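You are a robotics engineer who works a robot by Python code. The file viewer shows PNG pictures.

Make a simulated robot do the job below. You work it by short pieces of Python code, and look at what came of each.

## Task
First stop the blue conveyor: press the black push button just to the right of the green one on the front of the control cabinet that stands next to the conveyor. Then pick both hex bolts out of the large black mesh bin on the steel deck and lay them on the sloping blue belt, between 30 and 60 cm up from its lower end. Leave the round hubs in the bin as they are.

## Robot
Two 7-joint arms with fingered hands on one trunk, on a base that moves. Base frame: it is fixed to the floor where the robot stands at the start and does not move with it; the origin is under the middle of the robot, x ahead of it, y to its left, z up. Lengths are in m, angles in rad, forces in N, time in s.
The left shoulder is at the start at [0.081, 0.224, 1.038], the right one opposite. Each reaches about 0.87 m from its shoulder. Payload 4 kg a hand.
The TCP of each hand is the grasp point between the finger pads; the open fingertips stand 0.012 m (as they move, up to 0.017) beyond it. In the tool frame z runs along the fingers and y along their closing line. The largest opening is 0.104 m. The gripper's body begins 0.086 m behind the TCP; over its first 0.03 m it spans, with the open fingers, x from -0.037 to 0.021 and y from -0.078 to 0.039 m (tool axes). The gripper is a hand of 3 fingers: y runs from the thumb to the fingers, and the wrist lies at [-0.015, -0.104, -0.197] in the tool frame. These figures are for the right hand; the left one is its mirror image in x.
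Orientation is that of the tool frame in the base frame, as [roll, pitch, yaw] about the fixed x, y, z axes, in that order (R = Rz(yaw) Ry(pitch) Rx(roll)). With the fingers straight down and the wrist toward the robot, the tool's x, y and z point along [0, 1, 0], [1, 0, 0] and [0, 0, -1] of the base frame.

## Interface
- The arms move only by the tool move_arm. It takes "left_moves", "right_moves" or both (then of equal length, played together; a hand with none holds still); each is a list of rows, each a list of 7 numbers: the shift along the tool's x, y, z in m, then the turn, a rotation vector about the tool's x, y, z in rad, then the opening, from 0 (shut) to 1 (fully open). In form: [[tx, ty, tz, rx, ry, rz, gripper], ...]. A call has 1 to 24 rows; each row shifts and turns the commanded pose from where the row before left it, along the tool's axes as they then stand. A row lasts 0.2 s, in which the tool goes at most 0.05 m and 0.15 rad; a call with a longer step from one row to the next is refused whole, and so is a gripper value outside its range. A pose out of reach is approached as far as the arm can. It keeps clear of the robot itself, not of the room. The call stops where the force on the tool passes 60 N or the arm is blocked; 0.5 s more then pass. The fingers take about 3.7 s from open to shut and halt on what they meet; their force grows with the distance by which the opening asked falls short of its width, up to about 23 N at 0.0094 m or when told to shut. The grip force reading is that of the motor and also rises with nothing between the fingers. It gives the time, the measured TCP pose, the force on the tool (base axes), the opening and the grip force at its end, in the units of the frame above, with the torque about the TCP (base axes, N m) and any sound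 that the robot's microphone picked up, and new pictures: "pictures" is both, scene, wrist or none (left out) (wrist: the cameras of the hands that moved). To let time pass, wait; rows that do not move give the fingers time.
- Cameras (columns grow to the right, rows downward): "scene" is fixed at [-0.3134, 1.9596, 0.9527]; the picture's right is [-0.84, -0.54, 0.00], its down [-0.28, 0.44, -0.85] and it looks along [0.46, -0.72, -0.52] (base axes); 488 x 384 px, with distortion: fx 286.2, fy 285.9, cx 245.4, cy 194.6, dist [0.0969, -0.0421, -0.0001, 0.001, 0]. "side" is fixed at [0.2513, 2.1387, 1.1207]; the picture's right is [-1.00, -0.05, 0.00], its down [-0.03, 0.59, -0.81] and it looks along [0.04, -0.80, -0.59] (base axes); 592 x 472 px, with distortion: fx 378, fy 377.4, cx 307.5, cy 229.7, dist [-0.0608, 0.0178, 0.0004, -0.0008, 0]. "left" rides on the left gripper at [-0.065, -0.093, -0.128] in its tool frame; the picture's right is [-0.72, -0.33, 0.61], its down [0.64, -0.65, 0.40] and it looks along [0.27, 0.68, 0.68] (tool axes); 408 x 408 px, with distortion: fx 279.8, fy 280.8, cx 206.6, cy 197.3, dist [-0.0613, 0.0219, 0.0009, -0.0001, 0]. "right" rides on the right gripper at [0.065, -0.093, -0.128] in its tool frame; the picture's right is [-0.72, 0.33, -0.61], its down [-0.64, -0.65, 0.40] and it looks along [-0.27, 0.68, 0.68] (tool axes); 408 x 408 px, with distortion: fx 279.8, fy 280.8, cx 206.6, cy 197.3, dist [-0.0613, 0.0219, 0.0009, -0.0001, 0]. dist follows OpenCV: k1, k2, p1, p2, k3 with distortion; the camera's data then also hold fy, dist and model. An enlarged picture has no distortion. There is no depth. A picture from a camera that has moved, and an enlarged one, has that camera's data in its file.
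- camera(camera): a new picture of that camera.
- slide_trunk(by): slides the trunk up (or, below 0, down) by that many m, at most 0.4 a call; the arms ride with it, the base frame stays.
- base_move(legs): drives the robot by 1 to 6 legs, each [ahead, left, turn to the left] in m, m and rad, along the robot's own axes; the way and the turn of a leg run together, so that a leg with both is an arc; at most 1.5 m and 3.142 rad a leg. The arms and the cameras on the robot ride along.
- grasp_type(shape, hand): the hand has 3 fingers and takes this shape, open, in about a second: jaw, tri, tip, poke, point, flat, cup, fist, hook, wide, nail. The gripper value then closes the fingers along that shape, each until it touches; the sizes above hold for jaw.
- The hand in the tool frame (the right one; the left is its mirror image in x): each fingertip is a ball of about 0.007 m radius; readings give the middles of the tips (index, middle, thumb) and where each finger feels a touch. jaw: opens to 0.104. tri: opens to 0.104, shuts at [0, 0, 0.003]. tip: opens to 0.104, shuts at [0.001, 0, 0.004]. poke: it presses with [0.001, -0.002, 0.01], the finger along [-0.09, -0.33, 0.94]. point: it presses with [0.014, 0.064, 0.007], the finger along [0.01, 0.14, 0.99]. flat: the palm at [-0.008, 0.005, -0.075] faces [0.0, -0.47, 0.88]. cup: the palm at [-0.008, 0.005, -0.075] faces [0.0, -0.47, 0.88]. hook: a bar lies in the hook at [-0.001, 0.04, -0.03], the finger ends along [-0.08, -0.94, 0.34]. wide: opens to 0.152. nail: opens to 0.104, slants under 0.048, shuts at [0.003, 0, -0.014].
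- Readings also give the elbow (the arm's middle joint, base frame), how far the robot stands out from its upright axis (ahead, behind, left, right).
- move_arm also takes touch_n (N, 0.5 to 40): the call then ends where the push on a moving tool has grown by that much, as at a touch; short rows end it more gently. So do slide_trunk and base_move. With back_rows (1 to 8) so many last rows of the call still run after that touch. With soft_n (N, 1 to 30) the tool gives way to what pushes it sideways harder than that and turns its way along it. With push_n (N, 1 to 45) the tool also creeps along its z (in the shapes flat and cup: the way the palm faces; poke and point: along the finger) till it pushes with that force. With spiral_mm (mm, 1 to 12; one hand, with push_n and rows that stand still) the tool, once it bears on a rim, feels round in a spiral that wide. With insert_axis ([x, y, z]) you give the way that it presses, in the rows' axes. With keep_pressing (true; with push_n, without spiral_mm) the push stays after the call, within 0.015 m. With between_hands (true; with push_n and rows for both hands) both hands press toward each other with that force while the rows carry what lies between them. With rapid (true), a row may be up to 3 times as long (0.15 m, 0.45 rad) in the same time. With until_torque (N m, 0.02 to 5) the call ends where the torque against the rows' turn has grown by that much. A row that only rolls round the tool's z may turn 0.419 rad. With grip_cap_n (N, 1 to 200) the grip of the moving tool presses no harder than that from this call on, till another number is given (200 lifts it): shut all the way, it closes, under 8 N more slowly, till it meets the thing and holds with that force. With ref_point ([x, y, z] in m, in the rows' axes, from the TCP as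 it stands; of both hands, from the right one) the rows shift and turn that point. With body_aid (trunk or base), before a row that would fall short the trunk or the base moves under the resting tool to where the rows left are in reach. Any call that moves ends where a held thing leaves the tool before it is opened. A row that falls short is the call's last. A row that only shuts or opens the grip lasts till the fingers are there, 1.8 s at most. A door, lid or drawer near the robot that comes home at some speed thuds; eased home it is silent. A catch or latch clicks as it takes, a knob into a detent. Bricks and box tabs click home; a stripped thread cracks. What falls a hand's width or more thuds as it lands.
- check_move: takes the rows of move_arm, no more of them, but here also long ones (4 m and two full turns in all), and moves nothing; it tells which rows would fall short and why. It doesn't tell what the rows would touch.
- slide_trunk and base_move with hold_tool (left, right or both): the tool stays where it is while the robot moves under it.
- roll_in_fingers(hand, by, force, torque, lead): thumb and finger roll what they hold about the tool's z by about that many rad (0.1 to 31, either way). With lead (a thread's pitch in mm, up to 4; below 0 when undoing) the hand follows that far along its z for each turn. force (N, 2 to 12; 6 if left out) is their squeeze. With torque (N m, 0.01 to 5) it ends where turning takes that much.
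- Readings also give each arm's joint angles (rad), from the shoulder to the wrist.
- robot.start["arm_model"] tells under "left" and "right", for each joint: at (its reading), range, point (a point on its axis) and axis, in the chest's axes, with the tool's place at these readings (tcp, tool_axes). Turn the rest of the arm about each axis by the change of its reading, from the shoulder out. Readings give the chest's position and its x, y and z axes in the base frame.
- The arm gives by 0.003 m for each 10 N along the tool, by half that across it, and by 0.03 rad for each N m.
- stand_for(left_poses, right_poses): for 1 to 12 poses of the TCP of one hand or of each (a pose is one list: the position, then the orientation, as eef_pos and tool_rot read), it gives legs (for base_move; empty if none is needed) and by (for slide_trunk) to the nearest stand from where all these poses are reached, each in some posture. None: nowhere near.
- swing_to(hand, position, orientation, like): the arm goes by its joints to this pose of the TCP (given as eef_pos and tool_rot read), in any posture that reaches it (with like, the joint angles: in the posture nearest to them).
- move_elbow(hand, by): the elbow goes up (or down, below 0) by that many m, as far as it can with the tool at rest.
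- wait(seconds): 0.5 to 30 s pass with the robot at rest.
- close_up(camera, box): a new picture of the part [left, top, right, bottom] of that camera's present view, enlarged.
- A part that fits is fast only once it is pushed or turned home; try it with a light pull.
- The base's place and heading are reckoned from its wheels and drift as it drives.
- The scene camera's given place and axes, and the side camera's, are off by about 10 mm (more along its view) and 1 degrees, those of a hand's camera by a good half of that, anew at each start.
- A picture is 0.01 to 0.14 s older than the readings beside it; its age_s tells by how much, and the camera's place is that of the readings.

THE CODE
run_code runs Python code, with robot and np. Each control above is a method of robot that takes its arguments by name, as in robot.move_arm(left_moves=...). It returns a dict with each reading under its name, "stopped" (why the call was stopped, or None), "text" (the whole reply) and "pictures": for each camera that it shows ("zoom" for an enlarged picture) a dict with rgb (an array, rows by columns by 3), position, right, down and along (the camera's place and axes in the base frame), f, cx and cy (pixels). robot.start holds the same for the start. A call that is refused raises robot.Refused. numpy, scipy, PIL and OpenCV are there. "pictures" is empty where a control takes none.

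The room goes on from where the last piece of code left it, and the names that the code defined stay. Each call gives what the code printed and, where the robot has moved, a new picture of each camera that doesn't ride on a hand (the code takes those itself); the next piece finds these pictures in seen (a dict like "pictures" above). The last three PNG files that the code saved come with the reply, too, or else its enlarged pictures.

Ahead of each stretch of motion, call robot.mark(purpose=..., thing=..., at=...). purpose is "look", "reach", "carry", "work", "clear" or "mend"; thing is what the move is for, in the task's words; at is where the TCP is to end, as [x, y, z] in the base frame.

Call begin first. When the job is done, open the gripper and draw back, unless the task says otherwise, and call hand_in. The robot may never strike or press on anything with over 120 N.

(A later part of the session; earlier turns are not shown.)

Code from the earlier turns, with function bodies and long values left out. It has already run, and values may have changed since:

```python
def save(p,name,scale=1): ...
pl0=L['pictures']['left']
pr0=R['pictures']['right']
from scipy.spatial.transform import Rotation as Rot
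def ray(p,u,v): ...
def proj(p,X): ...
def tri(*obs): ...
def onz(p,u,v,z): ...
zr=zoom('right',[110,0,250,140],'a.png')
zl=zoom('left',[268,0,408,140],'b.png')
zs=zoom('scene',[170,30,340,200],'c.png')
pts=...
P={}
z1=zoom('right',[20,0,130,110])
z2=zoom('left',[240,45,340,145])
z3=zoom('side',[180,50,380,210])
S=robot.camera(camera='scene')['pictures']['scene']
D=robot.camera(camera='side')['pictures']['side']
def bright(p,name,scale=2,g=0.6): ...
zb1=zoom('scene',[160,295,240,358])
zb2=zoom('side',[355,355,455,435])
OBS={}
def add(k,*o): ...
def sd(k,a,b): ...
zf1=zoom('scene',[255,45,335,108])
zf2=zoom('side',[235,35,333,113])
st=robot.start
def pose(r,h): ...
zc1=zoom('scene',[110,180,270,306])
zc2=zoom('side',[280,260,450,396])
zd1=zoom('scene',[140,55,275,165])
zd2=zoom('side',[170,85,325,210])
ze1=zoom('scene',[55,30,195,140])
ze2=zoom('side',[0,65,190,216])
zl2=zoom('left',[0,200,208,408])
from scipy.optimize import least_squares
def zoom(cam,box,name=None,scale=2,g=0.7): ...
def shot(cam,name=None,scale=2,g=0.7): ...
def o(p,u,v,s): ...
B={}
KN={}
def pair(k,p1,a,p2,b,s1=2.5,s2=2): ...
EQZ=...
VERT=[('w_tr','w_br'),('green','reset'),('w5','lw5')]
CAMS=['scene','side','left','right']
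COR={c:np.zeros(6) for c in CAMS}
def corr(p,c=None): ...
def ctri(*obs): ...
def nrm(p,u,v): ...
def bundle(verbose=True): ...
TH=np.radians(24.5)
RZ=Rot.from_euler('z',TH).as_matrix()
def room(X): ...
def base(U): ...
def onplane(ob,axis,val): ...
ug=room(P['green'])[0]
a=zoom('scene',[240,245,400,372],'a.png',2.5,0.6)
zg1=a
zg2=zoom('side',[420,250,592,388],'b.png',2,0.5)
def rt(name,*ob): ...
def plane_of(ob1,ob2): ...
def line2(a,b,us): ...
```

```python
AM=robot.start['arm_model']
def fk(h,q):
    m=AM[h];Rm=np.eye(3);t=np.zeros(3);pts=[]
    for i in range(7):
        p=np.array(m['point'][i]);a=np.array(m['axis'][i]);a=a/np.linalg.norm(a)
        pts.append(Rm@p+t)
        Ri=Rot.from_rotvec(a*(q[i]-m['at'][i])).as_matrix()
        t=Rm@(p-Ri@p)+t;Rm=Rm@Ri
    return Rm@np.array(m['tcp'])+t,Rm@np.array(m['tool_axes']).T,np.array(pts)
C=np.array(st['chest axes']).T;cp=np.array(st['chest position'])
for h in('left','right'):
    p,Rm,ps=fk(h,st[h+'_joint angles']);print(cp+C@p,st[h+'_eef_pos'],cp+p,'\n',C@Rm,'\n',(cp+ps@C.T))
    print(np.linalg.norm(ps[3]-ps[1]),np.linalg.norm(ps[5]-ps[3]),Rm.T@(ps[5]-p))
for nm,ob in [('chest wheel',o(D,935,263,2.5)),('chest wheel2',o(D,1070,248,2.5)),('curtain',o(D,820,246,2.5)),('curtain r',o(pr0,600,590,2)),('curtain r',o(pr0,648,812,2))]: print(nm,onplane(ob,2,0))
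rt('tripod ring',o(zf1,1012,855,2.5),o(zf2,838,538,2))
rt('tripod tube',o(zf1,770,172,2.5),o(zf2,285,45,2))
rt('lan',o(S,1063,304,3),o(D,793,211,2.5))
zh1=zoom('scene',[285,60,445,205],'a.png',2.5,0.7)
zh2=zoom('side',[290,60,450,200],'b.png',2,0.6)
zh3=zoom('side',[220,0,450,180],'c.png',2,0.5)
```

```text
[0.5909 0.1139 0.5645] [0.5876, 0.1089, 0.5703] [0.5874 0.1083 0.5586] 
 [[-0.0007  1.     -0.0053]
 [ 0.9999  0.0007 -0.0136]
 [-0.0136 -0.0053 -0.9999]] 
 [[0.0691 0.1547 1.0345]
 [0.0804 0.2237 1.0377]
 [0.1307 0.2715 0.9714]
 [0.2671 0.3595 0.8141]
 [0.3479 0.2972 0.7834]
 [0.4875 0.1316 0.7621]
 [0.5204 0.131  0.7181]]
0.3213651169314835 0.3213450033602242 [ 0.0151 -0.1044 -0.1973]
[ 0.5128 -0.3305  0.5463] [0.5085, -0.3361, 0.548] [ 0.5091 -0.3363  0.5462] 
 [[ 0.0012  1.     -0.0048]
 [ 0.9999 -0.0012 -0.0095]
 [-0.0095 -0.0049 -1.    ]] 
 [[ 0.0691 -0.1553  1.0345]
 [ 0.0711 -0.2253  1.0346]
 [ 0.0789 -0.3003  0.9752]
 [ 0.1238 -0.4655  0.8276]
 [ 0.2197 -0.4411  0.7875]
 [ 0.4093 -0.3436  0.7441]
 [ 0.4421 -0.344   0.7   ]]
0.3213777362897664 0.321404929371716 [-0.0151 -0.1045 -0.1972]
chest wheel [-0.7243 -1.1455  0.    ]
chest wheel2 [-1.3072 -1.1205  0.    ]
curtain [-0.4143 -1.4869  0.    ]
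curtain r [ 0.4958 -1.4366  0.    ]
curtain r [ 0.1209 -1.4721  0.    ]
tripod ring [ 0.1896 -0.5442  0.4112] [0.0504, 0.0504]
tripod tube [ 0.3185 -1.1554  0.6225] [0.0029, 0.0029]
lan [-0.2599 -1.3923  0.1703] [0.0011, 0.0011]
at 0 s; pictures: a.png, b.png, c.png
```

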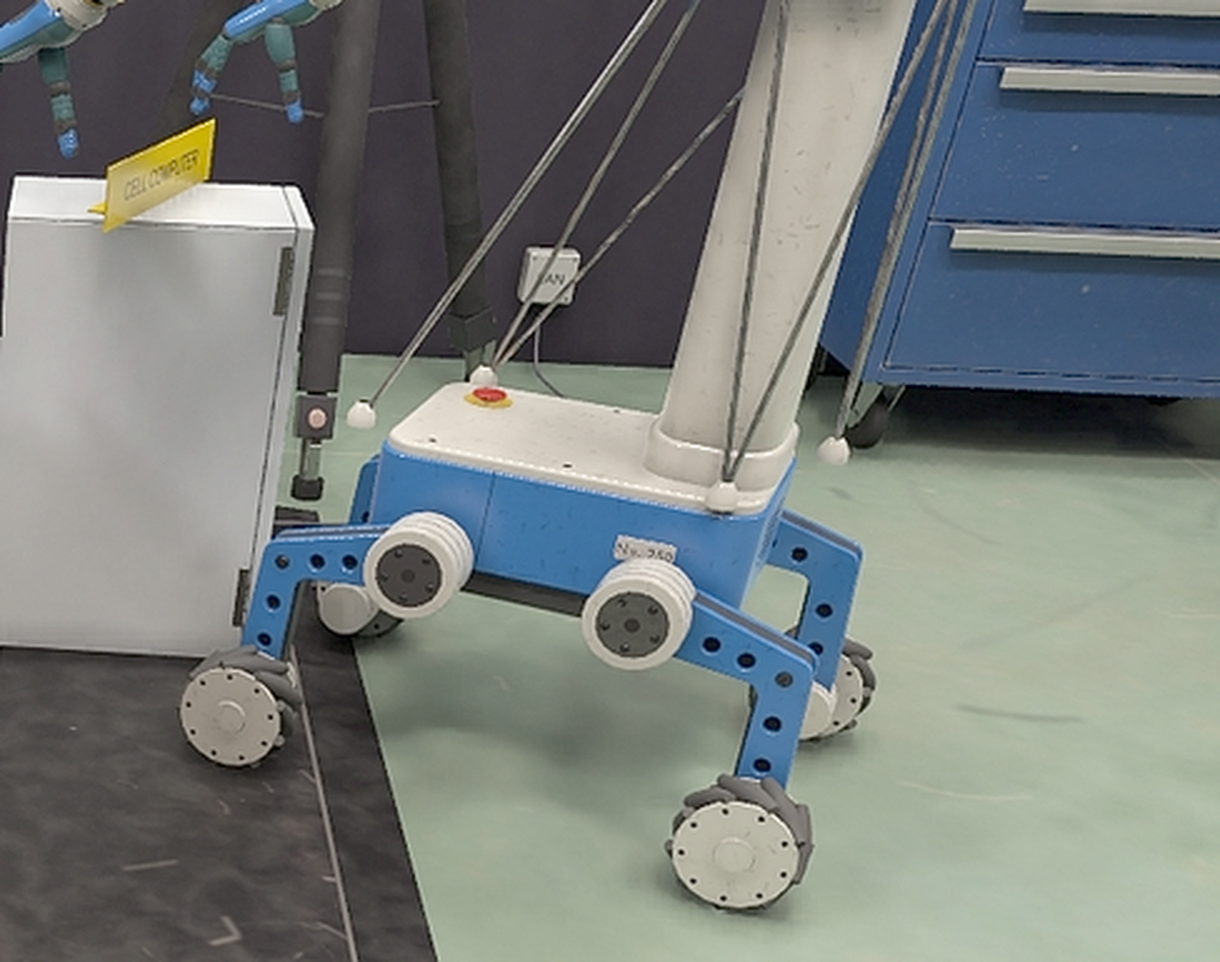

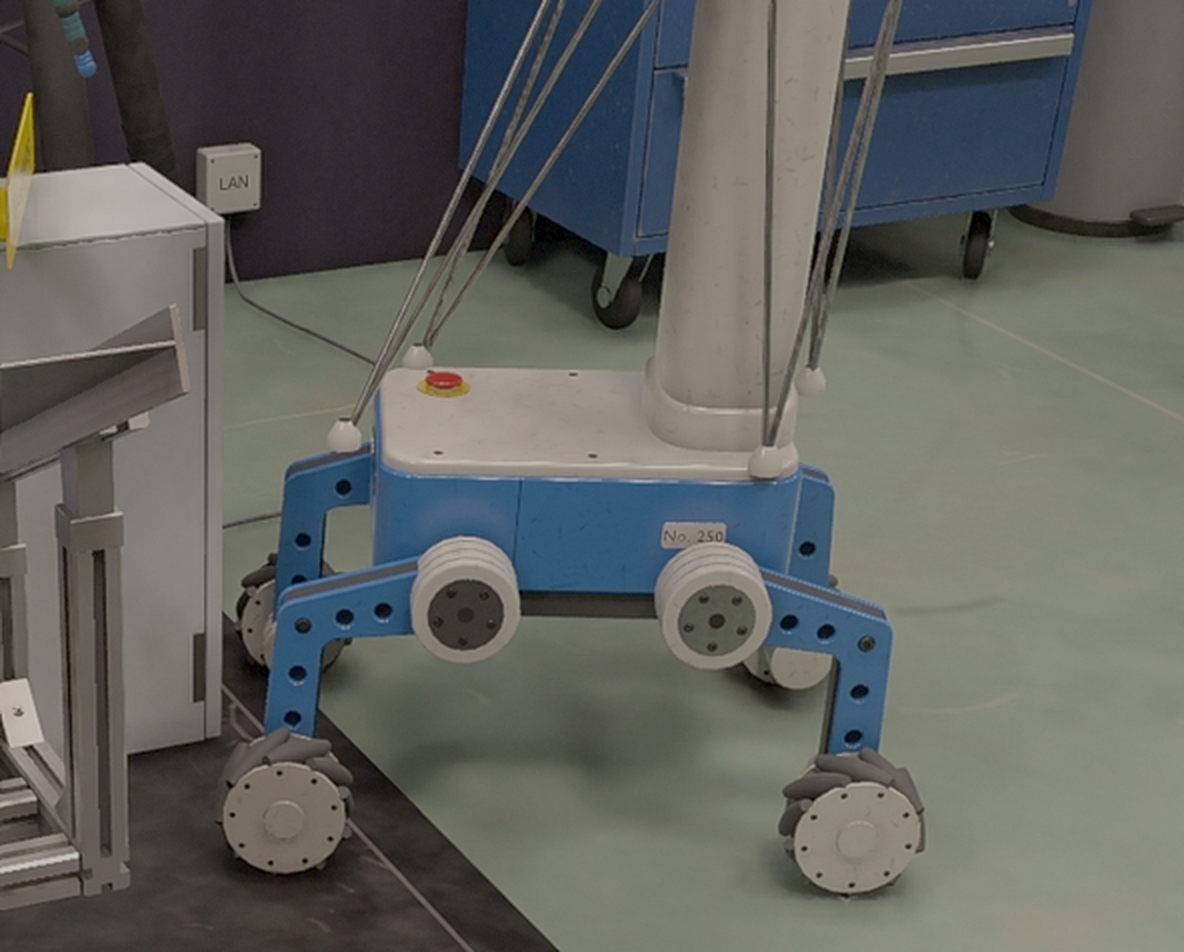

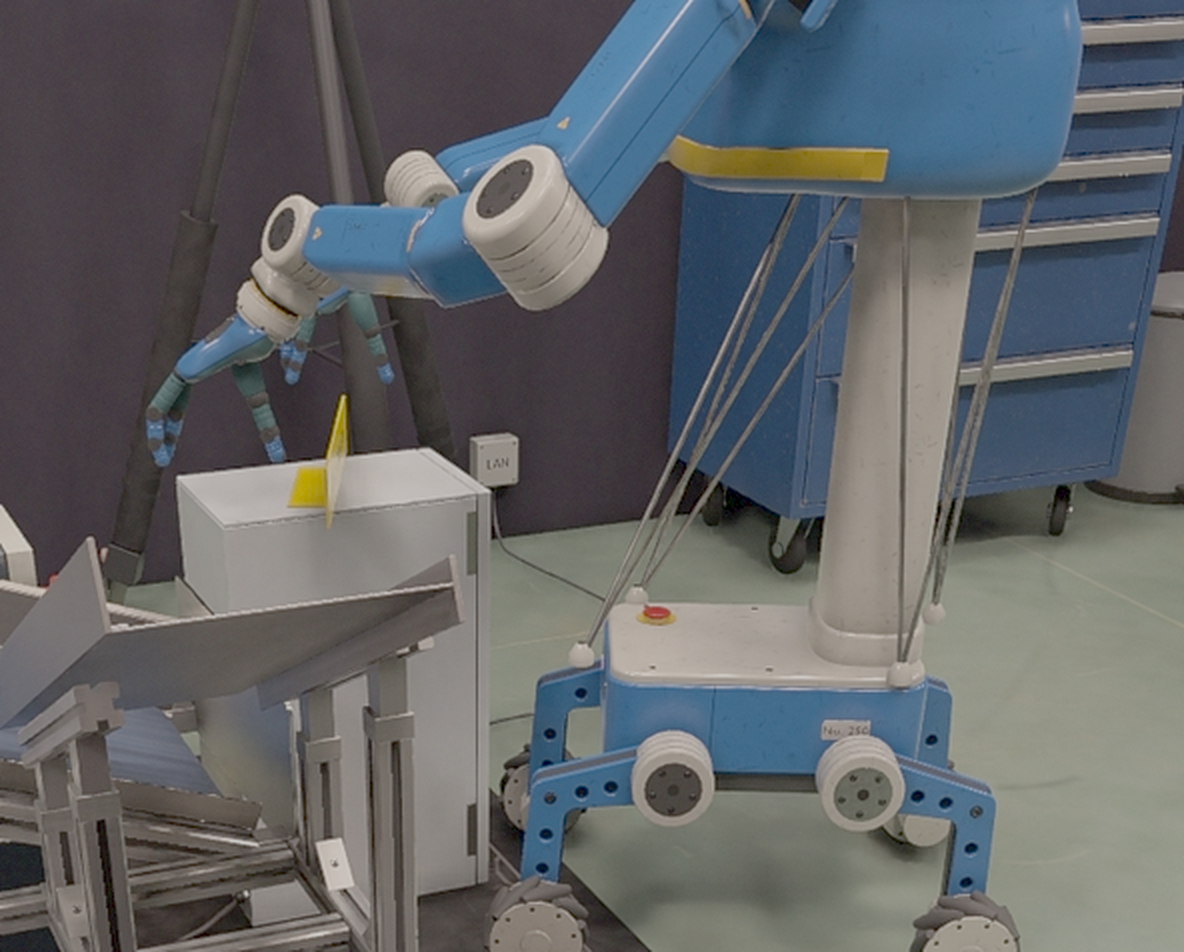

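```python
print('tripod foot',onplane(o(zh1,308,495,2.5),2,0))
def bt(name,*ob):
    X,e=ctri(*ob);print(name,X,e);return X
WFL=bt('wFL',o(zh1,230,718,2.5),o(zh2,284,820,2));WRL=bt('wRL',o(zh1,733,857,2.5),o(zh2,856,841,2))
bt('hipF',o(zh1,408,576,2.5),o(zh2,465,614,2));bt('hipR',o(zh1,632,626,2.5),o(zh2,717,621,2))
bt('ballFL',o(zh1,361,414,2.5),o(zh2,344,436,2))
rt('hub top',o(S,360,1078,3),o(D,938,1140,2.5))
print('hub rim',onplane(o(S,463,1090,3),2,0.215),onplane(o(S,385,1037,3),2,0.215))
print('bin near rim',onplane(o(S,680,1150,3),2,0.455),onplane(o(D,1478,1110,2.5),2,0.455),'far rim',onplane(o(S,20,1150,3),2,0.455),onplane(o(D,945,1178,2.5),2,0.455))
print('bin floor corner',onplane(o(zc1,272,767,2.5),1,1.303),onplane(o(zc2,893,530,2),1,1.303))
print(room(S['position']),room(D['position']))
# hex corners
for nm,L in (('b1',[(423,321),(423,362),(463,387),(503,370),(500,328)]),('b2',[(654,569),(632,604),(657,645),(707,652),(727,616)])):
    Q=np.array([onplane(o(zb2,u,v,2),2,0.2141) for u,v in L]);c=room(P[nm+'top'])
    print(nm,np.round(np.degrees(np.arctan2(Q[:,1]-c[1],Q[:,0]-c[0]))),np.linalg.norm(Q[:,:2]-c[:2],axis=1))
print('head bottom',onplane(o(zb2,460,402,2),1,onplane(o(zb2,463,387,2),2,0.2141)[1]))
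print('shank dia',np.linalg.norm(onplane(o(zb2,654,605,2),2,0.2141)-onplane(o(zb2,706,618,2),2,0.2141)))
```

```text
tripod foot [ 0.1539 -0.7614  0.    ]
wFL [0.2464 0.2308 0.0686] [0.0006, 0.0006]
wRL [-0.241   0.2343  0.0616] [0.0004, 0.0004]
hipF [0.1019 0.2001 0.2464] [0.0004, 0.0004]
hipR [-0.1044  0.2019  0.2453] [0.0002, 0.0002]
ballFL [0.2046 0.0796 0.3518] [0.0005, 0.0005]
hub top [0.8527 1.5717 0.2659] [0.0004, 0.0004]
hub rim [0.7892 1.5469 0.215 ] [0.8728 1.512  0.215 ]
bin near rim [0.5801 1.6831 0.455 ] [0.5604 1.7587 0.455 ] far rim [0.9176 1.72   0.455 ] [0.9173 1.6538 0.455 ]
bin floor corner [0.9178 1.303  0.2129] [0.5799 1.303  0.2143]
[0.5275 1.9131 0.9527] [1.1156 1.8419 1.1207]
b1 [ -63.   -0.   60.  125. -176.] [0.0099 0.01   0.0098 0.0101 0.0109]
b2 [-94. -31.  29.  93. 152.] [0.0099 0.0097 0.0096 0.0099 0.0104]
head bottom [0.7076 1.4277 0.2079]
shank dia 0.010939375608474966
at 0 s; pictures: none, as the robot has not moved
```

```python
for u,v in [(240,297),(375,360),(280,515),(225,525)]: print('cable',onplane(o(zh2,u,v,2),2,0.003))
print('cable',onplane(o(zh1,555,395,2.5),2,0.003))
for u,v in [(180,275),(160,550),(140,810),(0,780),(220,770),(65,560)]: print('r',onplane(o(pr0,u,v,2),2,0.008))
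def chest_of(x,y,hd,dz):
    Rb=Rot.from_euler('z',hd).as_matrix();return np.array([x,y,0])+Rb@np.array([-0.008,-0.012,1.036+dz]),Rb
def ik(h,p,Rm,q0,it=200):
    q=np.array(q0,float);lo,hi=np.array(AM[h]['range']).T
    for _ in range(it):
        p1,R1,_p=fk(h,q);e=np.r_[p-p1,0.3*Rot.from_matrix(Rm@R1.T).as_rotvec()]
        if np.linalg.norm(e)<2e-4: break
        J=np.zeros((6,7))
        for i in range(7):
            d=q.copy();d[i]+=1e-4;p2,R2,_p=fk(h,d);J[:,i]=np.r_[p2-p1,0.3*Rot.from_matrix(R2@R1.T).as_rotvec()]/1e-4
        dq=J.T@np.linalg.solve(J@J.T+1e-4*np.eye(6),e);dq*=min(1,0.3/np.abs(dq).max());q=np.clip(q+dq,lo+.02,hi-.02)
    return q,np.linalg.norm(e)
def seg(p0,R0,vias,R1,g0,g1,step=0.04,rstep=0.12,n=None,rot_win=(0,1),g_win=(0,1),ease=True):
    # Bezier through control points, eased; returns list of (p,R,g)
    from math import comb
    cp_=np.array([p0]+list(vias),float);k=len(cp_)-1;t=np.linspace(0,1,400)
    c=sum(comb(k,i)*((1-t)**(k-i)*t**i)[:,None]*cp_[i] for i in range(k+1))
    s=np.r_[0,np.cumsum(np.linalg.norm(np.diff(c,axis=0),axis=1))]+t*1e-9;L=s[-1]
    rv=Rot.from_matrix(R0.T@R1).as_rotvec();pk=1.25 if ease else 1
    if n is None: n=int(max(2,np.ceil(pk*L/step),np.ceil(pk*np.linalg.norm(rv)/rstep/(rot_win[1]-rot_win[0]))))
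    out=[]
    for i in range(1,n+1):
        x=i/n
        f=(0.5*x+0.5*(3*x*x-2*x**3)) if ease else x
        fr=np.clip((f-rot_win[0])/(rot_win[1]-rot_win[0]),0,1);fg=np.clip((x-g_win[0])/(g_win[1]-g_win[0]),0,1)
        out.append((np.array([np.interp(f*L,s,c[:,j]) for j in range(3)]),R0@Rot.from_rotvec(rv*fr).as_matrix(),g0+(g1-g0)*fg))
    return out
def rows(p0,R0,path):
    out=[]
    for p,Rm,g in path:
        out.append([float(a) for a in np.r_[R0.T@(p-p0),Rot.from_matrix(R0.T@Rm).as_rotvec(),np.clip(g,0,1)]]);p0,R0=p,Rm
    return out
def leg(a,b):
    th=b[2]-a[2];d=Rot.from_euler('z',-a[2]-th/2).as_matrix()[:2,:2]@(np.array(b[:2])-np.array(a[:2]))/np.sinc(th/2/np.pi)
    return [float(d[0]),float(d[1]),float(th)]
def stand(u,v,hdeg): return np.r_[base([u,v,0])[:2],TH+np.radians(hdeg)]
RD=np.array([[0,1,0],[1,0,0],[0,0,-1.]])
def Rpitch(deg): return Rot.from_euler('y',-deg,degrees=True).as_matrix()@RD
TIP=np.array([0.014,0.064,0.007]);STOP=np.array([0.783,-0.5865,0.4316])
def test(h,stnd,dz,pu,Ru,q0=None):
    c,Rb=chest_of(*stnd,dz);q,e=ik(h,Rb.T@(base(pu)-c),Rb.T@RZ@Ru,AM[h]['at'] if q0 is None else q0);ps=fk(h,q)[2]
    w=np.array([room(c+Rb@x) for x in ps]);print('e %.4f'%e,np.round(q,2),'sh',np.round(w[1],3),'el',np.round(w[3],3),'wr',np.round(w[5],3),'d %.3f'%np.linalg.norm(w[5]-w[1]));return q
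A=stand(-0.04,-0.22,0)
for dz in(-0.28,-0.32): test('right',A,dz,STOP+[0.005,0,0]-Rpitch(57)@TIP,Rpitch(57))
def Rgr(zh,al):
    a=np.radians(zh);al=np.radians(al);hh=np.array([np.cos(a),np.sin(a),0]);up=np.array([0,0,1.])
    z=hh*np.sin(al)-up*np.cos(al);x=hh*np.cos(al)+up*np.sin(al);return np.stack([x,np.cross(z,x),z],1)
for vb in (1.35,1.45,1.55):
  for dz in (-0.25,-0.32):
    print(vb,dz);Bs=stand(0.02,vb,90)
    test('right',Bs,dz,[0.693,1.489,0.24],Rgr(-60,40));test('right',Bs,dz,[0.703,1.419,0.24],Rgr(-60,40))
for dz in (-0.1,-0.25):
    test('right',stand(0.34,0.25,90),dz,[1.08,0.10,0.51],Rgr(0,-20));test('right',stand(0.34,0.25,90),dz,[1.08,0.19,0.51],Rgr(0,-20))
```

```text
cable [-0.278  -1.3998  0.003 ]
cable [-0.3405 -1.0929  0.003 ]
cable [-0.0142 -0.6592  0.003 ]
cable [ 0.0554 -0.6559  0.003 ]
cable [-0.2855 -1.2854  0.003 ]
r [ 0.8255 -0.5266  0.008 ]
r [ 0.4387 -0.5818  0.008 ]
r [ 0.1925 -0.612   0.008 ]
r [ 0.2218 -0.4887  0.008 ]
r [ 0.2226 -0.6868  0.008 ]
r [ 0.4124 -0.4897  0.008 ]
e 0.0001 [ 0.57  0.35  0.12  0.64 -0.26  0.43  0.53] sh [ 0.041 -0.444  0.76 ] el [ 0.238 -0.54   0.525] wr [ 0.525 -0.616  0.402] d 0.626
e 0.0000 [ 0.5   0.4   0.05  0.88 -0.23  0.27  0.61] sh [ 0.04  -0.444  0.719] el [ 0.218 -0.557  0.477] wr [ 0.525 -0.616  0.402] d 0.605
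1.35 -0.25
e 0.0225 [ 0.41  0.83 -1.03  0.05  1.5  -1.65 -2.75] sh [0.244 1.428 0.788] el [0.457 1.556 0.584] wr [0.698 1.657 0.397] d 0.641
e 0.0080 [ 0.21  0.98 -0.99  0.32  1.58 -1.57 -2.69] sh [0.245 1.424 0.787] el [0.495 1.494 0.598] wr [0.718 1.59  0.387] d 0.641
1.35 -0.32
e 0.0001 [ 0.24  1.17 -0.93  0.67  1.59 -1.73 -2.48] sh [0.245 1.424 0.717] el [0.529 1.494 0.583] wr [0.714 1.661 0.381] d 0.624
e 0.0001 [ 0.02  1.27 -0.84  0.83  1.63 -1.63 -2.48] sh [0.245 1.42  0.717] el [0.545 1.443 0.603] wr [0.724 1.591 0.381] d 0.610
1.45 -0.25
e 0.0000 [ 0.1   1.04 -0.95  0.48  1.59 -1.53 -2.62] sh [0.245 1.522 0.787] el [0.509 1.563 0.608] wr [0.714 1.661 0.381] d 0.636
e 0.0000 [-0.06  1.08 -0.88  0.55  1.61 -1.45 -2.66] sh [0.245 1.518 0.787] el [0.518 1.52  0.618] wr [0.724 1.591 0.381] d 0.632
1.45 -0.32
e 0.0000 [-0.1   1.32 -0.8   0.97  1.65 -1.58 -2.44] sh [0.245 1.517 0.717] el [0.551 1.518 0.619] wr [0.714 1.661 0.381] d 0.595
e 0.0000 [-0.29  1.34 -0.73  1.    1.67 -1.48 -2.5 ] sh [0.245 1.514 0.717] el [0.553 1.484 0.631] wr [0.724 1.591 0.381] d 0.591
1.55 -0.25
e 0.0000 [-0.18  1.13 -0.85  0.7   1.62 -1.4  -2.61] sh [0.245 1.616 0.787] el [0.526 1.594 0.633] wr [0.714 1.661 0.381] d 0.622
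e 0.0000 [-0.28  1.09 -0.8   0.6   1.62 -1.32 -2.73] sh [0.245 1.614 0.787] el [0.519 1.565 0.627] wr [0.724 1.591 0.381] d 0.629
1.55 -0.32
e 0.0000 [-0.4   1.37 -0.7   1.08  1.68 -1.41 -2.49] sh [0.244 1.612 0.718] el [0.553 1.566 0.643] wr [0.714 1.661 0.381] d 0.580
e 0.0002 [-0.54  1.34 -0.65  1.02  1.68 -1.33 -2.59] sh [0.244 1.609 0.719] el [0.548 1.537 0.645] wr [0.724 1.591 0.381] d 0.588
e 0.0000 [-0.6   0.96  0.74  0.64  0.63 -1.69  1.65] sh [0.564 0.308 0.94 ] el [0.83  0.189 0.805] wr [1.133 0.204 0.7  ] d 0.627
e 0.0000 [-0.47  0.95  0.74  0.75  0.55 -1.84  1.77] sh [0.564 0.31  0.939] el [0.833 0.22  0.788] wr [1.133 0.294 0.7  ] d 0.617
e 0.0002 [-0.95  1.01  0.98  1.02  0.81 -1.99  1.69] sh [0.562 0.303 0.795] el [0.823 0.127 0.728] wr [1.133 0.204 0.7  ] d 0.587
e 0.0002 [-0.96  1.18  0.77  1.08  1.11 -1.99  1.93] sh [0.562 0.303 0.795] el [0.847 0.159 0.756] wr [1.133 0.294 0.7  ] d 0.579
at 0 s; pictures: none, as the robot has not moved
```

```python
last=robot.start
def show(r,h='right'):
    global last;last=r
    print('t',r['t'],'stopped',r['stopped'],'pos',r[h+'_eef_pos'],'room',room(r[h+'_eef_pos']),'F',r[h+'_force'],'w',r[h+'_grip_width'],'gf',r[h+'_gripper_force'])
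    print('  q',r[h+'_joint angles'],'elbow room',room(r[h+'_elbow']),'base',r['robot x, y, heading'],'trunk',r['trunk travel left (down, up)'],'out',r['stands out'])
    return r
PRESS=base(STOP-Rpitch(57)@TIP)
robot.mark(purpose='reach',thing='black push button',at=[float(a) for a in PRESS])
pl,Rl=pose(last,'left');pr,Rr=pose(last,'right')
lp=seg(pl,Rl,[pl+[0,0.03,0.08],[0.52,0.22,0.66],[0.42,0.25,0.66]],RD,1,1,n=11)
rp=seg(pr,Rr,[pr+[0.03,-0.02,0.1],[0.64,-0.38,0.71]],Rpitch(57),1,1,n=11)
lm=rows(pl,Rl,lp);rm=rows(pr,Rr,rp)
c=robot.check_move(left_moves=lm,right_moves=rm);print(c['text'])
```

```text
every row is in reach
left fingertips at the last pose, as now bent (base frame): [[0.479, 0.245, 0.656], [0.48, 0.262, 0.655], [0.362, 0.251, 0.657]]
right fingertips at the last pose, as now bent (base frame): [[0.676, -0.373, 0.755], [0.677, -0.39, 0.755], [0.611, -0.38, 0.658]]
at 0 s; pictures: scene, side
```

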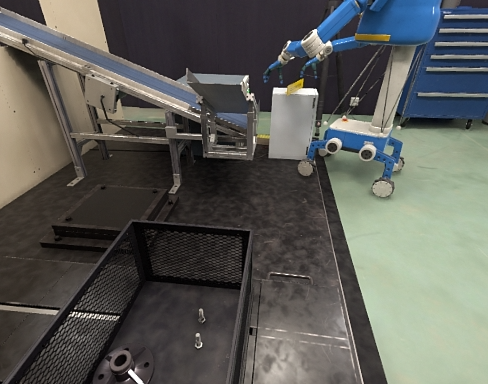

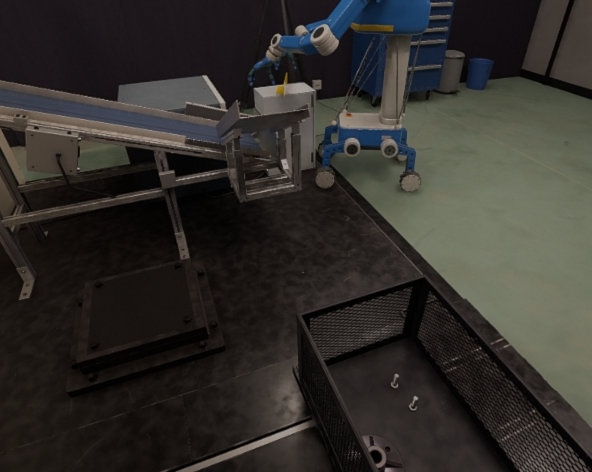

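```python
show(robot.move_arm(left_moves=lm,right_moves=rm));show(last,'left')
assert last['stopped'] is None
show(robot.grasp_type(shape='point',hand='right'));print(last['right_fingertips'])
lg=leg(last['robot x, y, heading'],A);print(lg,A)
show(robot.base_move(legs=[lg]));print(last['text'])
```

```text
t 3.4 stopped None pos [0.6405, -0.3789, 0.7064] room [ 0.4257 -0.6104  0.7064] F [-0.8, 0.0, -0.5] w 0.1039 gf 0.1
  q [0.014, 0.452, 0.033, 1.559, -0.223, 0.056, 0.663] elbow room [-0.0578 -0.3764  0.751 ] base [-0.0008, -0.0009, -0.0] trunk [-0.45, 0.49] out [0.687, 0.348, 0.583, 0.448]
t 3.4 stopped None pos [0.422, 0.2508, 0.659] room [0.488  0.0532 0.659 ] F [0.1, -0.2, 0.7] w 0.1039 gf 0.0
  q [0.127, 1.216, -0.677, 2.299, 0.367, -1.094, 1.141] elbow room [0.3258 0.4207 0.9118] base [-0.0008, -0.0009, -0.0] trunk [-0.45, 0.49] out [0.687, 0.348, 0.583, 0.448]
t 5.0 stopped None pos [0.64, -0.3787, 0.706] room [ 0.4253 -0.61    0.706 ] F [0.2, -0.7, 0.1] w 0.0002 gf 0.1
  q [0.014, 0.452, 0.033, 1.56, -0.223, 0.056, 0.663] elbow room [-0.0548 -0.3744  0.748 ] base [-0.0008, -0.0009, -0.0] trunk [-0.45, 0.49] out [0.685, 0.348, 0.583, 0.448]
[[0.0142, 0.0673, -0.0016], [-0.0088, -0.0062, -0.0555], [0.0189, 0.034, -0.0268]]
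[0.008628173000374977, -0.2244744630095594, 0.4276056667386107] [ 0.0548 -0.2168  0.4276]
t 7.2 stopped None pos [0.7968, -0.2928, 0.7086] room [ 0.6036 -0.5969  0.7086] F [-0.4, -0.2, 0.5] w 0.0959 gf 0.0
  q [0.028, 0.457, 0.035, 1.513, -0.216, 0.084, 0.67] elbow room [ 0.0736 -0.5876  0.7487] base [0.0548, -0.2191, 0.435] trunk [-0.45, 0.49] out [0.684, 0.348, 0.589, 0.447]
t: 7.2
left_eef_pos: [0.3328, 0.1883, 0.6601]
left_tool_rot: [3.138, 0.001, 2.008]
left_force: [0.6, -0.5, 0.2]
left_moment: [0.01, 0.01, 0.01]
left_grip_width: 0.1039
left_gripper_force: 0.1
left_shape: jaw
left_fingertips: [[-0.0064, 0.0582, 0.0028], [0.0108, 0.0593, 0.0041], [-0.0004, -0.059, 0.0023]]
left_joint angles: [0.154, 1.187, -0.695, 2.292, 0.363, -1.129, 1.131]
left_elbow: [-0.0423, 0.303, 0.9068]
right_eef_pos: [0.7968, -0.2928, 0.7086]
right_tool_rot: [2.149, 0.003, 2.008]
right_force: [-0.4, -0.2, 0.5]
right_moment: [0.01, -0.03, -0.02]
right_grip_width: 0.0959
right_gripper_force: 0.0
right_shape: point
right_fingertips: [[0.0125, 0.062, -0.0001], [-0.01, -0.0071, -0.0577], [0.0175, 0.0313, -0.0267]]
right_joint angles: [0.028, 0.457, 0.035, 1.513, -0.216, 0.084, 0.67]
right_elbow: [0.3107, -0.5042, 0.7487]
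trunk travel left (down, up): [-0.45, 0.49]
robot x, y, heading: [0.0548, -0.2191, 0.435]
stands out: [0.684, 0.348, 0.589, 0.447]
chest position: [0.0438, -0.2227, 1.0384]
chest axes: [[0.9069, 0.4212, 0.0133], [-0.4213, 0.9069, -0.0006], [-0.0123, -0.0051, 0.9999]]
at 7 s; pictures: scene, side
```

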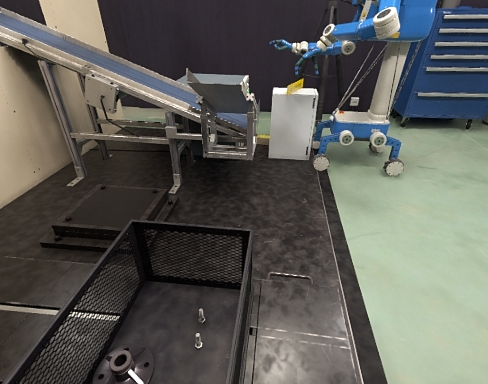

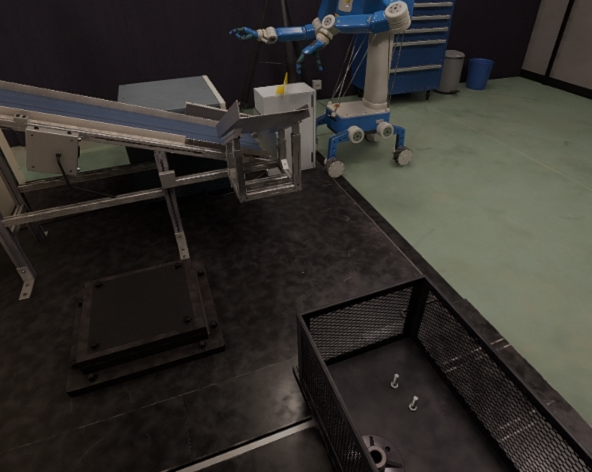

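```python
pa0=shot('right')
show(robot.slide_trunk(by=-0.32));print(last['right_fingertips'],last['left_force'],room(last['left_eef_pos']))
pa1=shot('right','a.png',2.5,0.8);ra1=last
p,Rm=pose(last,'right');tip=p+Rm@np.array(last['right_fingertips'][0]);print(room(tip),proj(corr(pa1),tip)*2.5,proj(corr(pa1),base(STOP))*2.5,proj(corr(pa1),P['green'])*2.5,proj(corr(pa1),P['reset'])*2.5)
```

```text
t 11.7 stopped None pos [0.7972, -0.2916, 0.3875] room [ 0.6045 -0.5959  0.3875] F [0.0, 0.7, 0.2] w 0.0959 gf 0.2
  q [0.016, 0.461, 0.031, 1.527, -0.15, 0.08, 0.609] elbow room [ 0.0676 -0.589   0.4288] base [0.0547, -0.2188, 0.435] trunk [-0.13, 0.81] out [0.685, 0.348, 0.589, 0.447]
[[0.0125, 0.062, -0.0001], [-0.01, -0.0071, -0.0577], [0.0175, 0.0313, -0.0267]] [-0.4, -0.1, 0.1] [0.3811 0.0327 0.3394]
[ 0.6382 -0.583   0.4394] [534.7385 448.7536] [425.5419 480.6488] [315.4017 386.7785] [222.9023 491.0117]
at 12 s; pictures: scene, side, a.png
```

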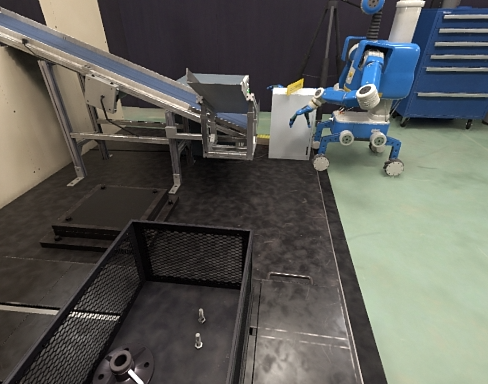

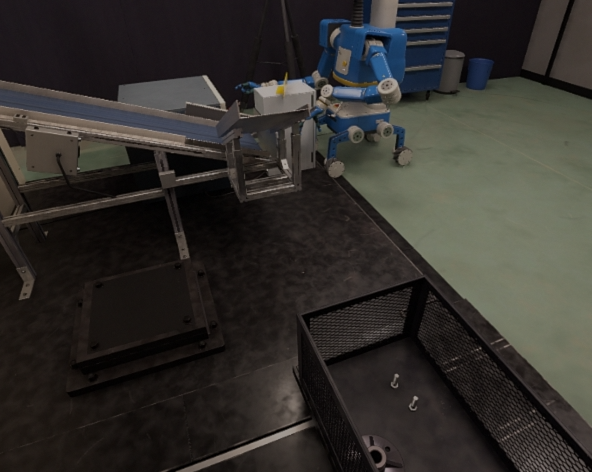

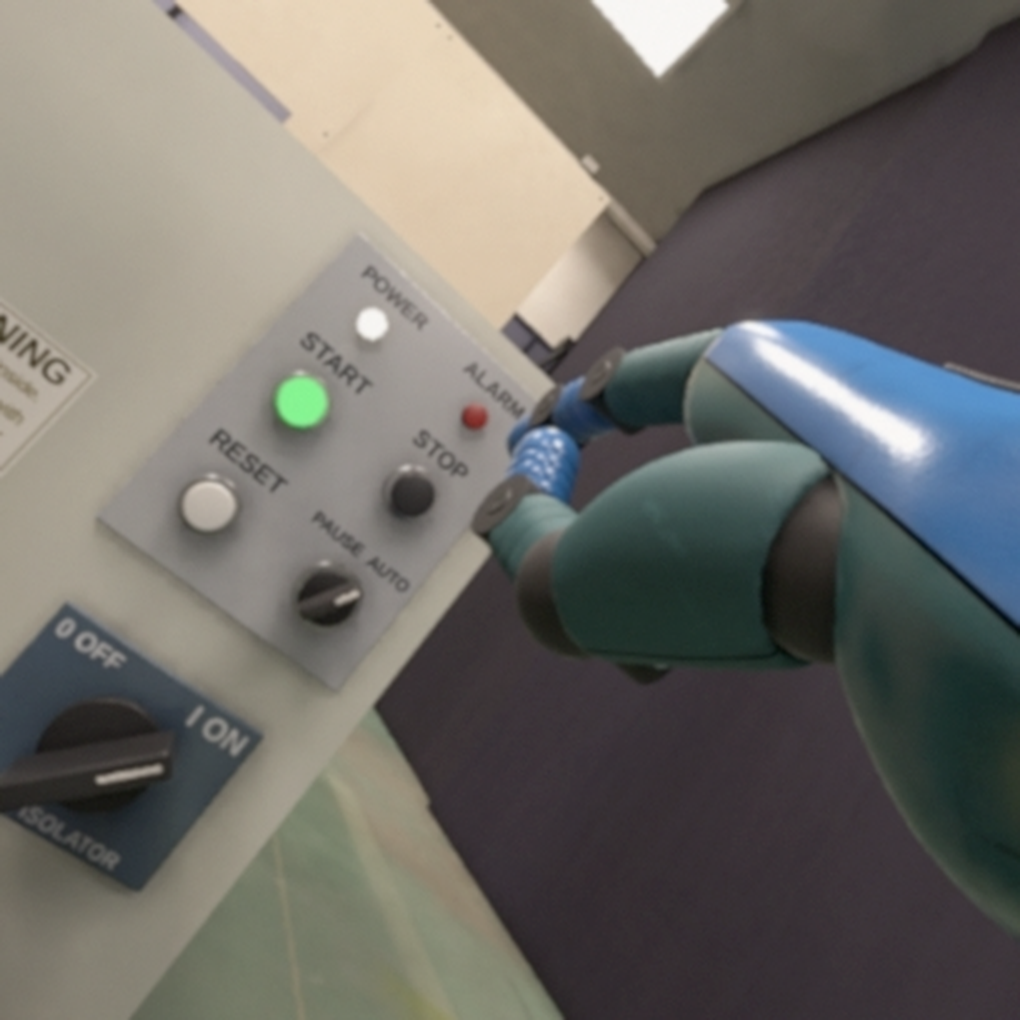

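```python
za1=zoom('right',[30,110,250,330],'a.png',2.5,0.8)
bright(pa0,'b.png',2.5,0.8)
def fit_shift(p,L,s):
    q=corr(p)
    f=lambda d:np.concatenate([proj(q,X+d)-np.array(o(p,u,v,s)[1:]) for X,u,v in L])
    sol=least_squares(f,np.zeros(3));print('shift room',room(sol.x),np.round(sol.fun,1));return sol.x
d=fit_shift(pa1,[(P['green'],301,401),(P['reset'],207,506),(base(STOP),412,493),(P['p_bl'],97,520),(P['w_tr'],97,375),(P['iso_tl'],66,604),(P['iso_tr'],263,737)],2.5)
print(STOP+room(d))
```

```text
shift room [-0.0024  0.001  -0.0095] [ 0.2 -0.2  0.1  0.3  0.7  0.8 -1.5  0.1 -1.1  0.3  1.3 -0.4  0.5 -1. ]
[ 0.7806 -0.5855  0.4221]
at 12 s; pictures: a.png, b.png
```

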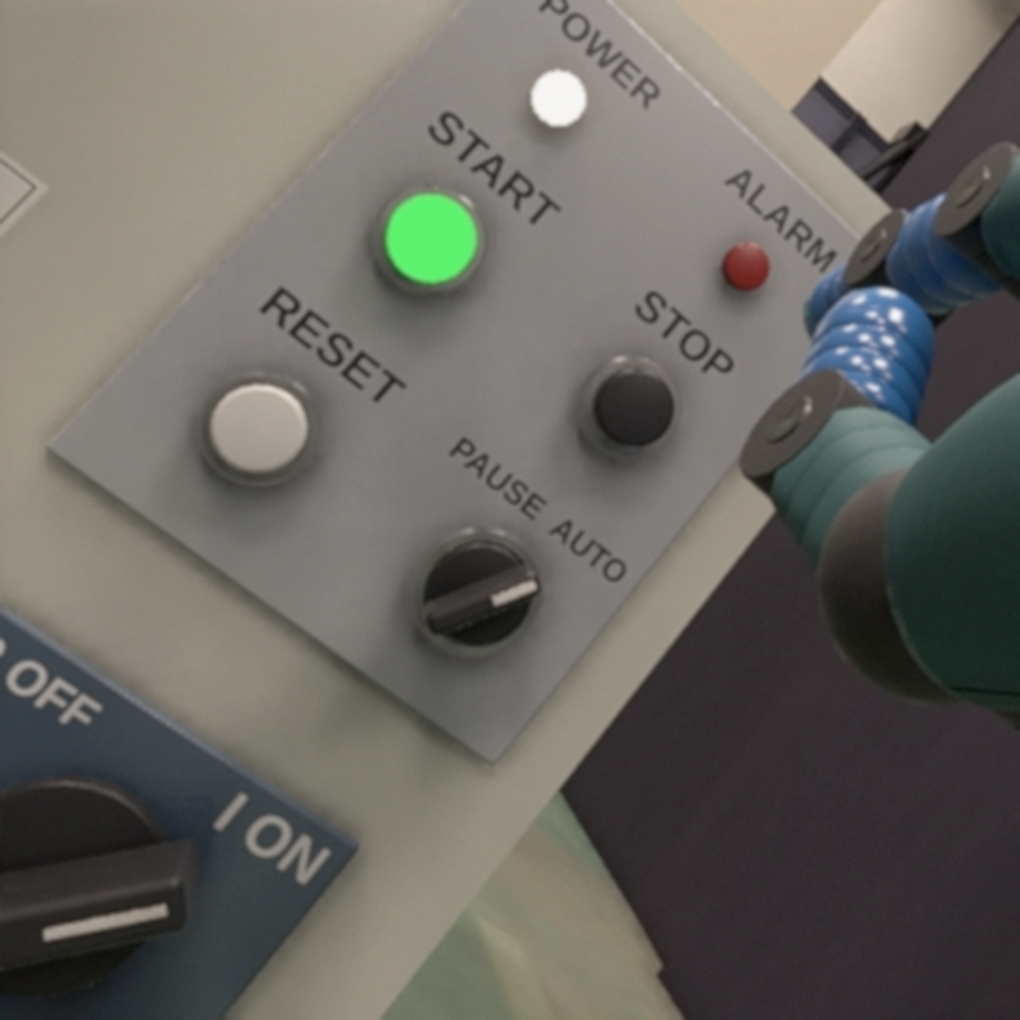

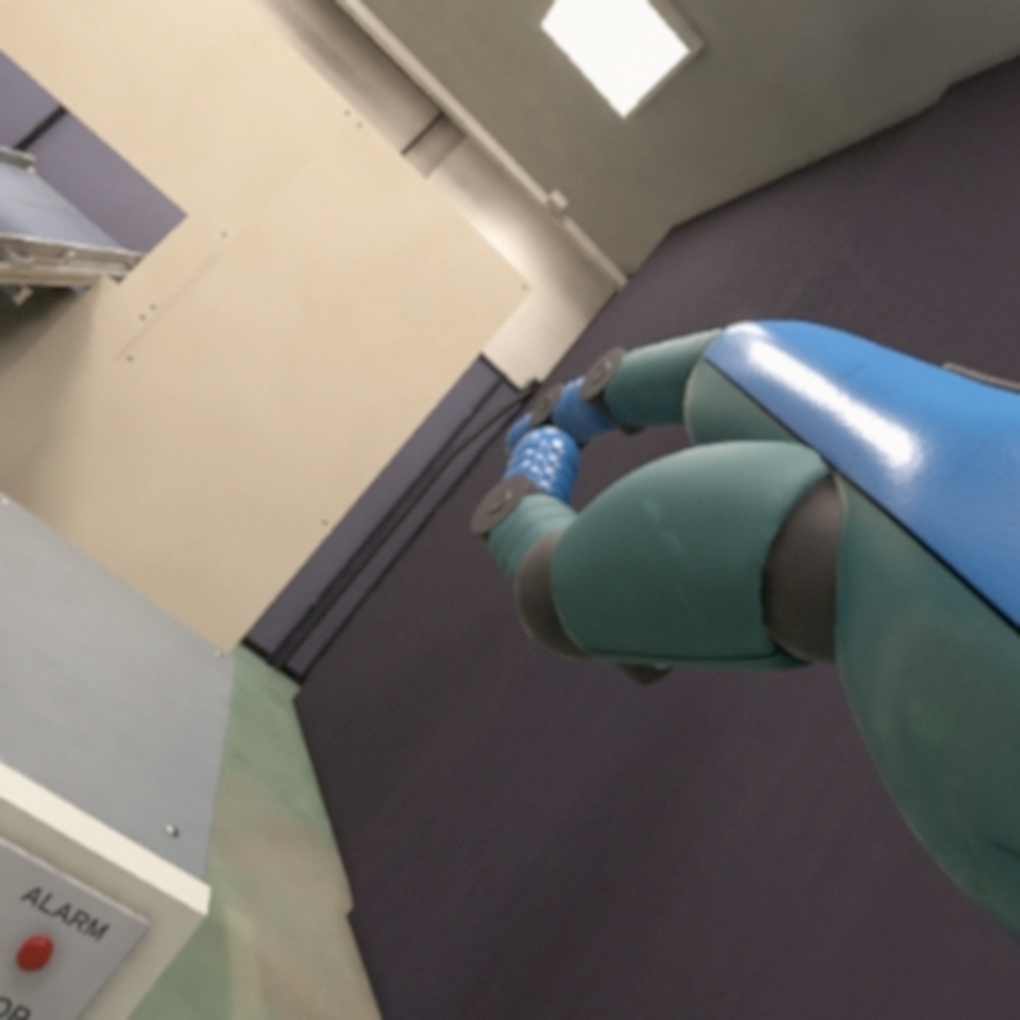

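```python
STOPn=STOP+room(d)
p,Rm=pose(last,'right');tl=np.array(last['right_fingertips'][0])
tgt=base(STOPn+[-0.027,0,0.001])-Rm@tl
robot.mark(purpose='reach',thing='black push button',at=[float(a) for a in tgt])
show(robot.move_arm(right_moves=rows(p,Rm,seg(p,Rm,[tgt-base([0.05,0,0]),tgt],Rm,1,1,step=0.03))))
print(last['right_fingertips'])
za2=zoom('right',[90,70,290,270],'a.png',2.5,0.8)
p,Rm=pose(last,'right');tip=p+Rm@np.array(last['right_fingertips'][0]);print(room(tip),proj(corr(za2),tip)*2.5,proj(corr(za2),base(STOPn))*2.5,proj(corr(za2),P['green']+d)*2.5,proj(corr(za2),P['reset']+d)*2.5)
```

```text
t 13.8 stopped None pos [0.9029, -0.2471, 0.3684] room [ 0.7191 -0.5993  0.3684] F [-0.2, 0.6, 0.3] w 0.0959 gf 0.1
  q [0.412, 0.419, 0.016, 0.944, -0.162, 0.272, 0.56] elbow room [ 0.1956 -0.5635  0.4624] base [0.0547, -0.2188, 0.435] trunk [-0.13, 0.81] out [0.799, 0.348, 0.589, 0.452]
[[0.0125, 0.062, -0.0001], [-0.01, -0.0071, -0.0577], [0.0175, 0.0313, -0.0267]]
[ 0.7528 -0.5863  0.4203] [629.2287 558.1282] [573.8497 556.3226] [253.0527 267.8576] [-31.572  576.8476]
at 14 s; pictures: scene, side, a.png
```

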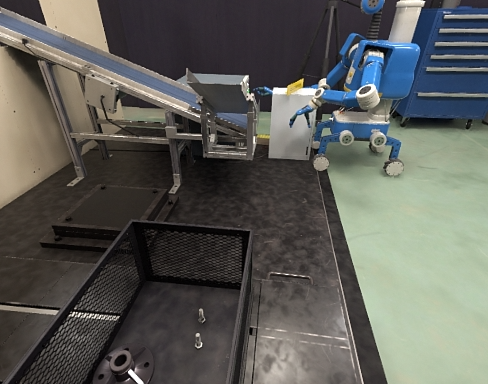

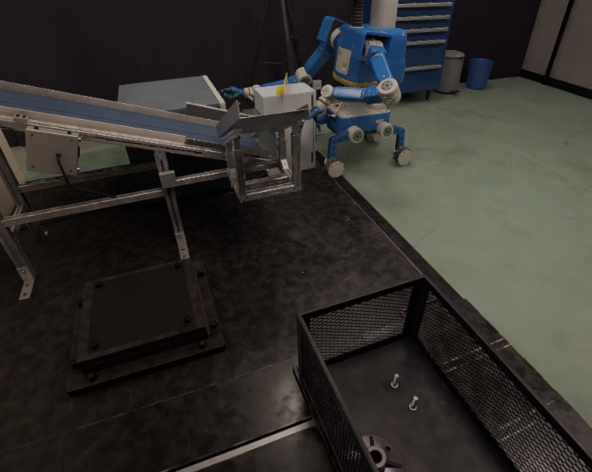

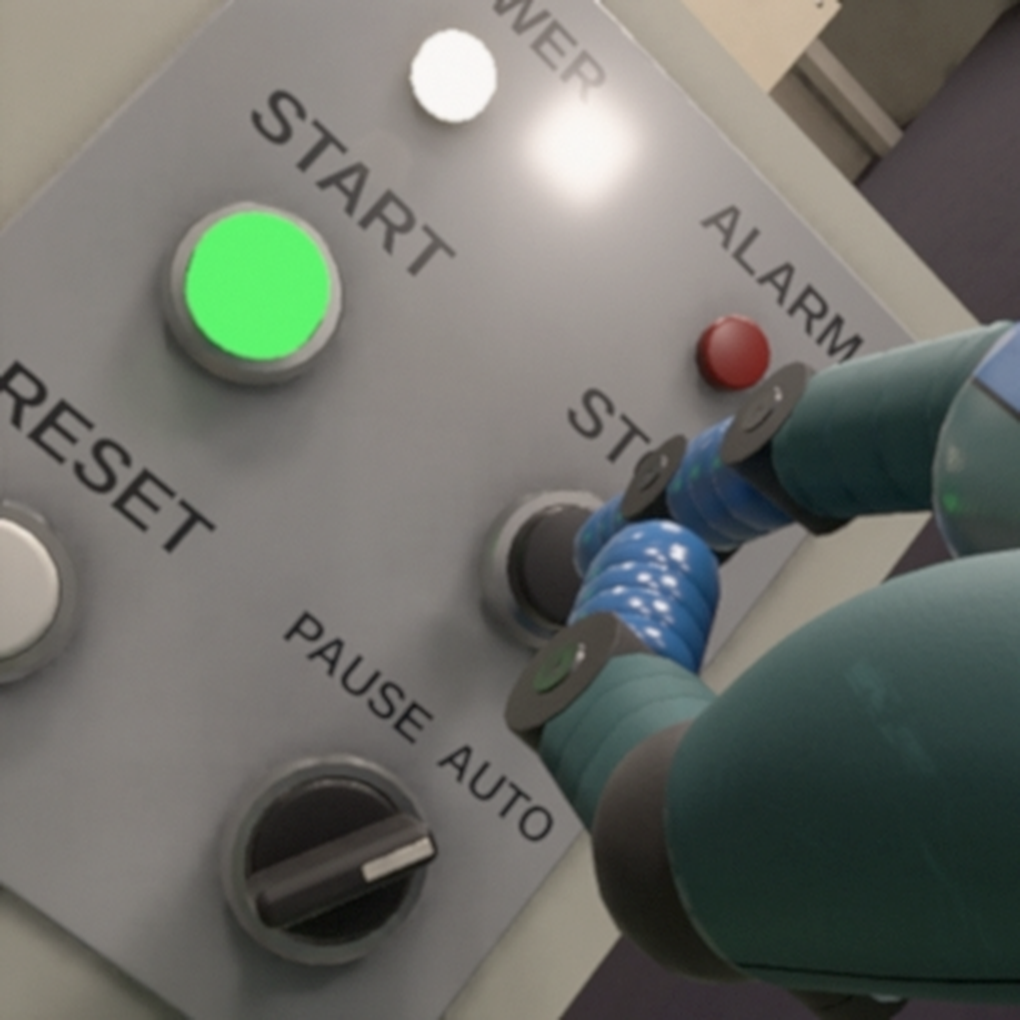

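```python
p,Rm=pose(last,'right');U=base([1,0,0])
robot.mark(purpose='work',thing='black push button',at=[float(a) for a in p+U*0.027])
path=[(p+U*s+[0,0,0.001],Rm,1) for s in (0.005,0.010,0.015,0.018,0.0205,0.023,0.025,0.027,0.029,0.031,0.033,0.035,0.037)]
rw=rows(p,Rm,path)+[[float(a) for a in np.r_[Rm.T@(-U*s),0,0,0,1]] for s in (0.015,0.03)]
show(robot.move_arm(right_moves=rw,touch_n=10,back_rows=2));print(last['text'])
za3=shot('right','a.png',2,0.8)
```

```text
t 17.8 stopped None pos [0.8906, -0.2544, 0.37] room [ 0.7049 -0.6008  0.37  ] F [-0.6, 0.3, -0.5] w 0.0003 gf 0.1
  q [0.356, 0.431, 0.01, 1.03, -0.15, 0.241, 0.565] elbow room [ 0.1779 -0.5678  0.4554] base [0.0548, -0.2187, 0.435] trunk [-0.13, 0.81] out [0.786, 0.348, 0.589, 0.453]
t: 17.8
left_eef_pos: [0.3334, 0.1873, 0.3402]
left_tool_rot: [3.138, 0.001, 2.008]
left_force: [-0.4, 0.6, -0.1]
left_moment: [-0.01, 0.05, 0.02]
left_grip_width: 0.1039
left_gripper_force: 0.0
left_shape: jaw
left_fingertips: [[-0.0064, 0.0582, 0.0028], [0.0108, 0.0593, 0.0041], [-0.0004, -0.059, 0.0023]]
left_joint angles: [0.141, 1.19, -0.693, 2.302, 0.354, -1.133, 1.136]
left_elbow: [-0.0472, 0.3008, 0.5832]
right_eef_pos: [0.8906, -0.2544, 0.37]
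right_tool_rot: [2.149, 0.003, 2.008]
right_force: [-0.6, 0.3, -0.5]
right_moment: [-0.01, -0.04, -0.02]
right_grip_width: 0.0003
right_gripper_force: 0.1
right_shape: point
right_fingertips: [[0.014, 0.0627, 0.0005], [-0.01, -0.0071, -0.0577], [0.0175, 0.0313, -0.0267]]
right_joint angles: [0.356, 0.431, 0.01, 1.03, -0.15, 0.241, 0.565]
right_elbow: [0.3973, -0.4429, 0.4554]
right joints allow a turn about the tool's z of: [0.873, -5.061]
a touch in row 13; it went on from row 14
trunk travel left (down, up): [-0.13, 0.81]
robot x, y, heading: [0.0548, -0.2187, 0.435]
stands out: [0.786, 0.348, 0.589, 0.453]
chest position: [0.0472, -0.2214, 0.7172]
chest axes: [[0.9068, 0.4213, 0.0129], [-0.4213, 0.9069, -0.0006], [-0.0119, -0.0049, 0.9999]]
heard: click
at 18 s; pictures: scene, side, a.png
```

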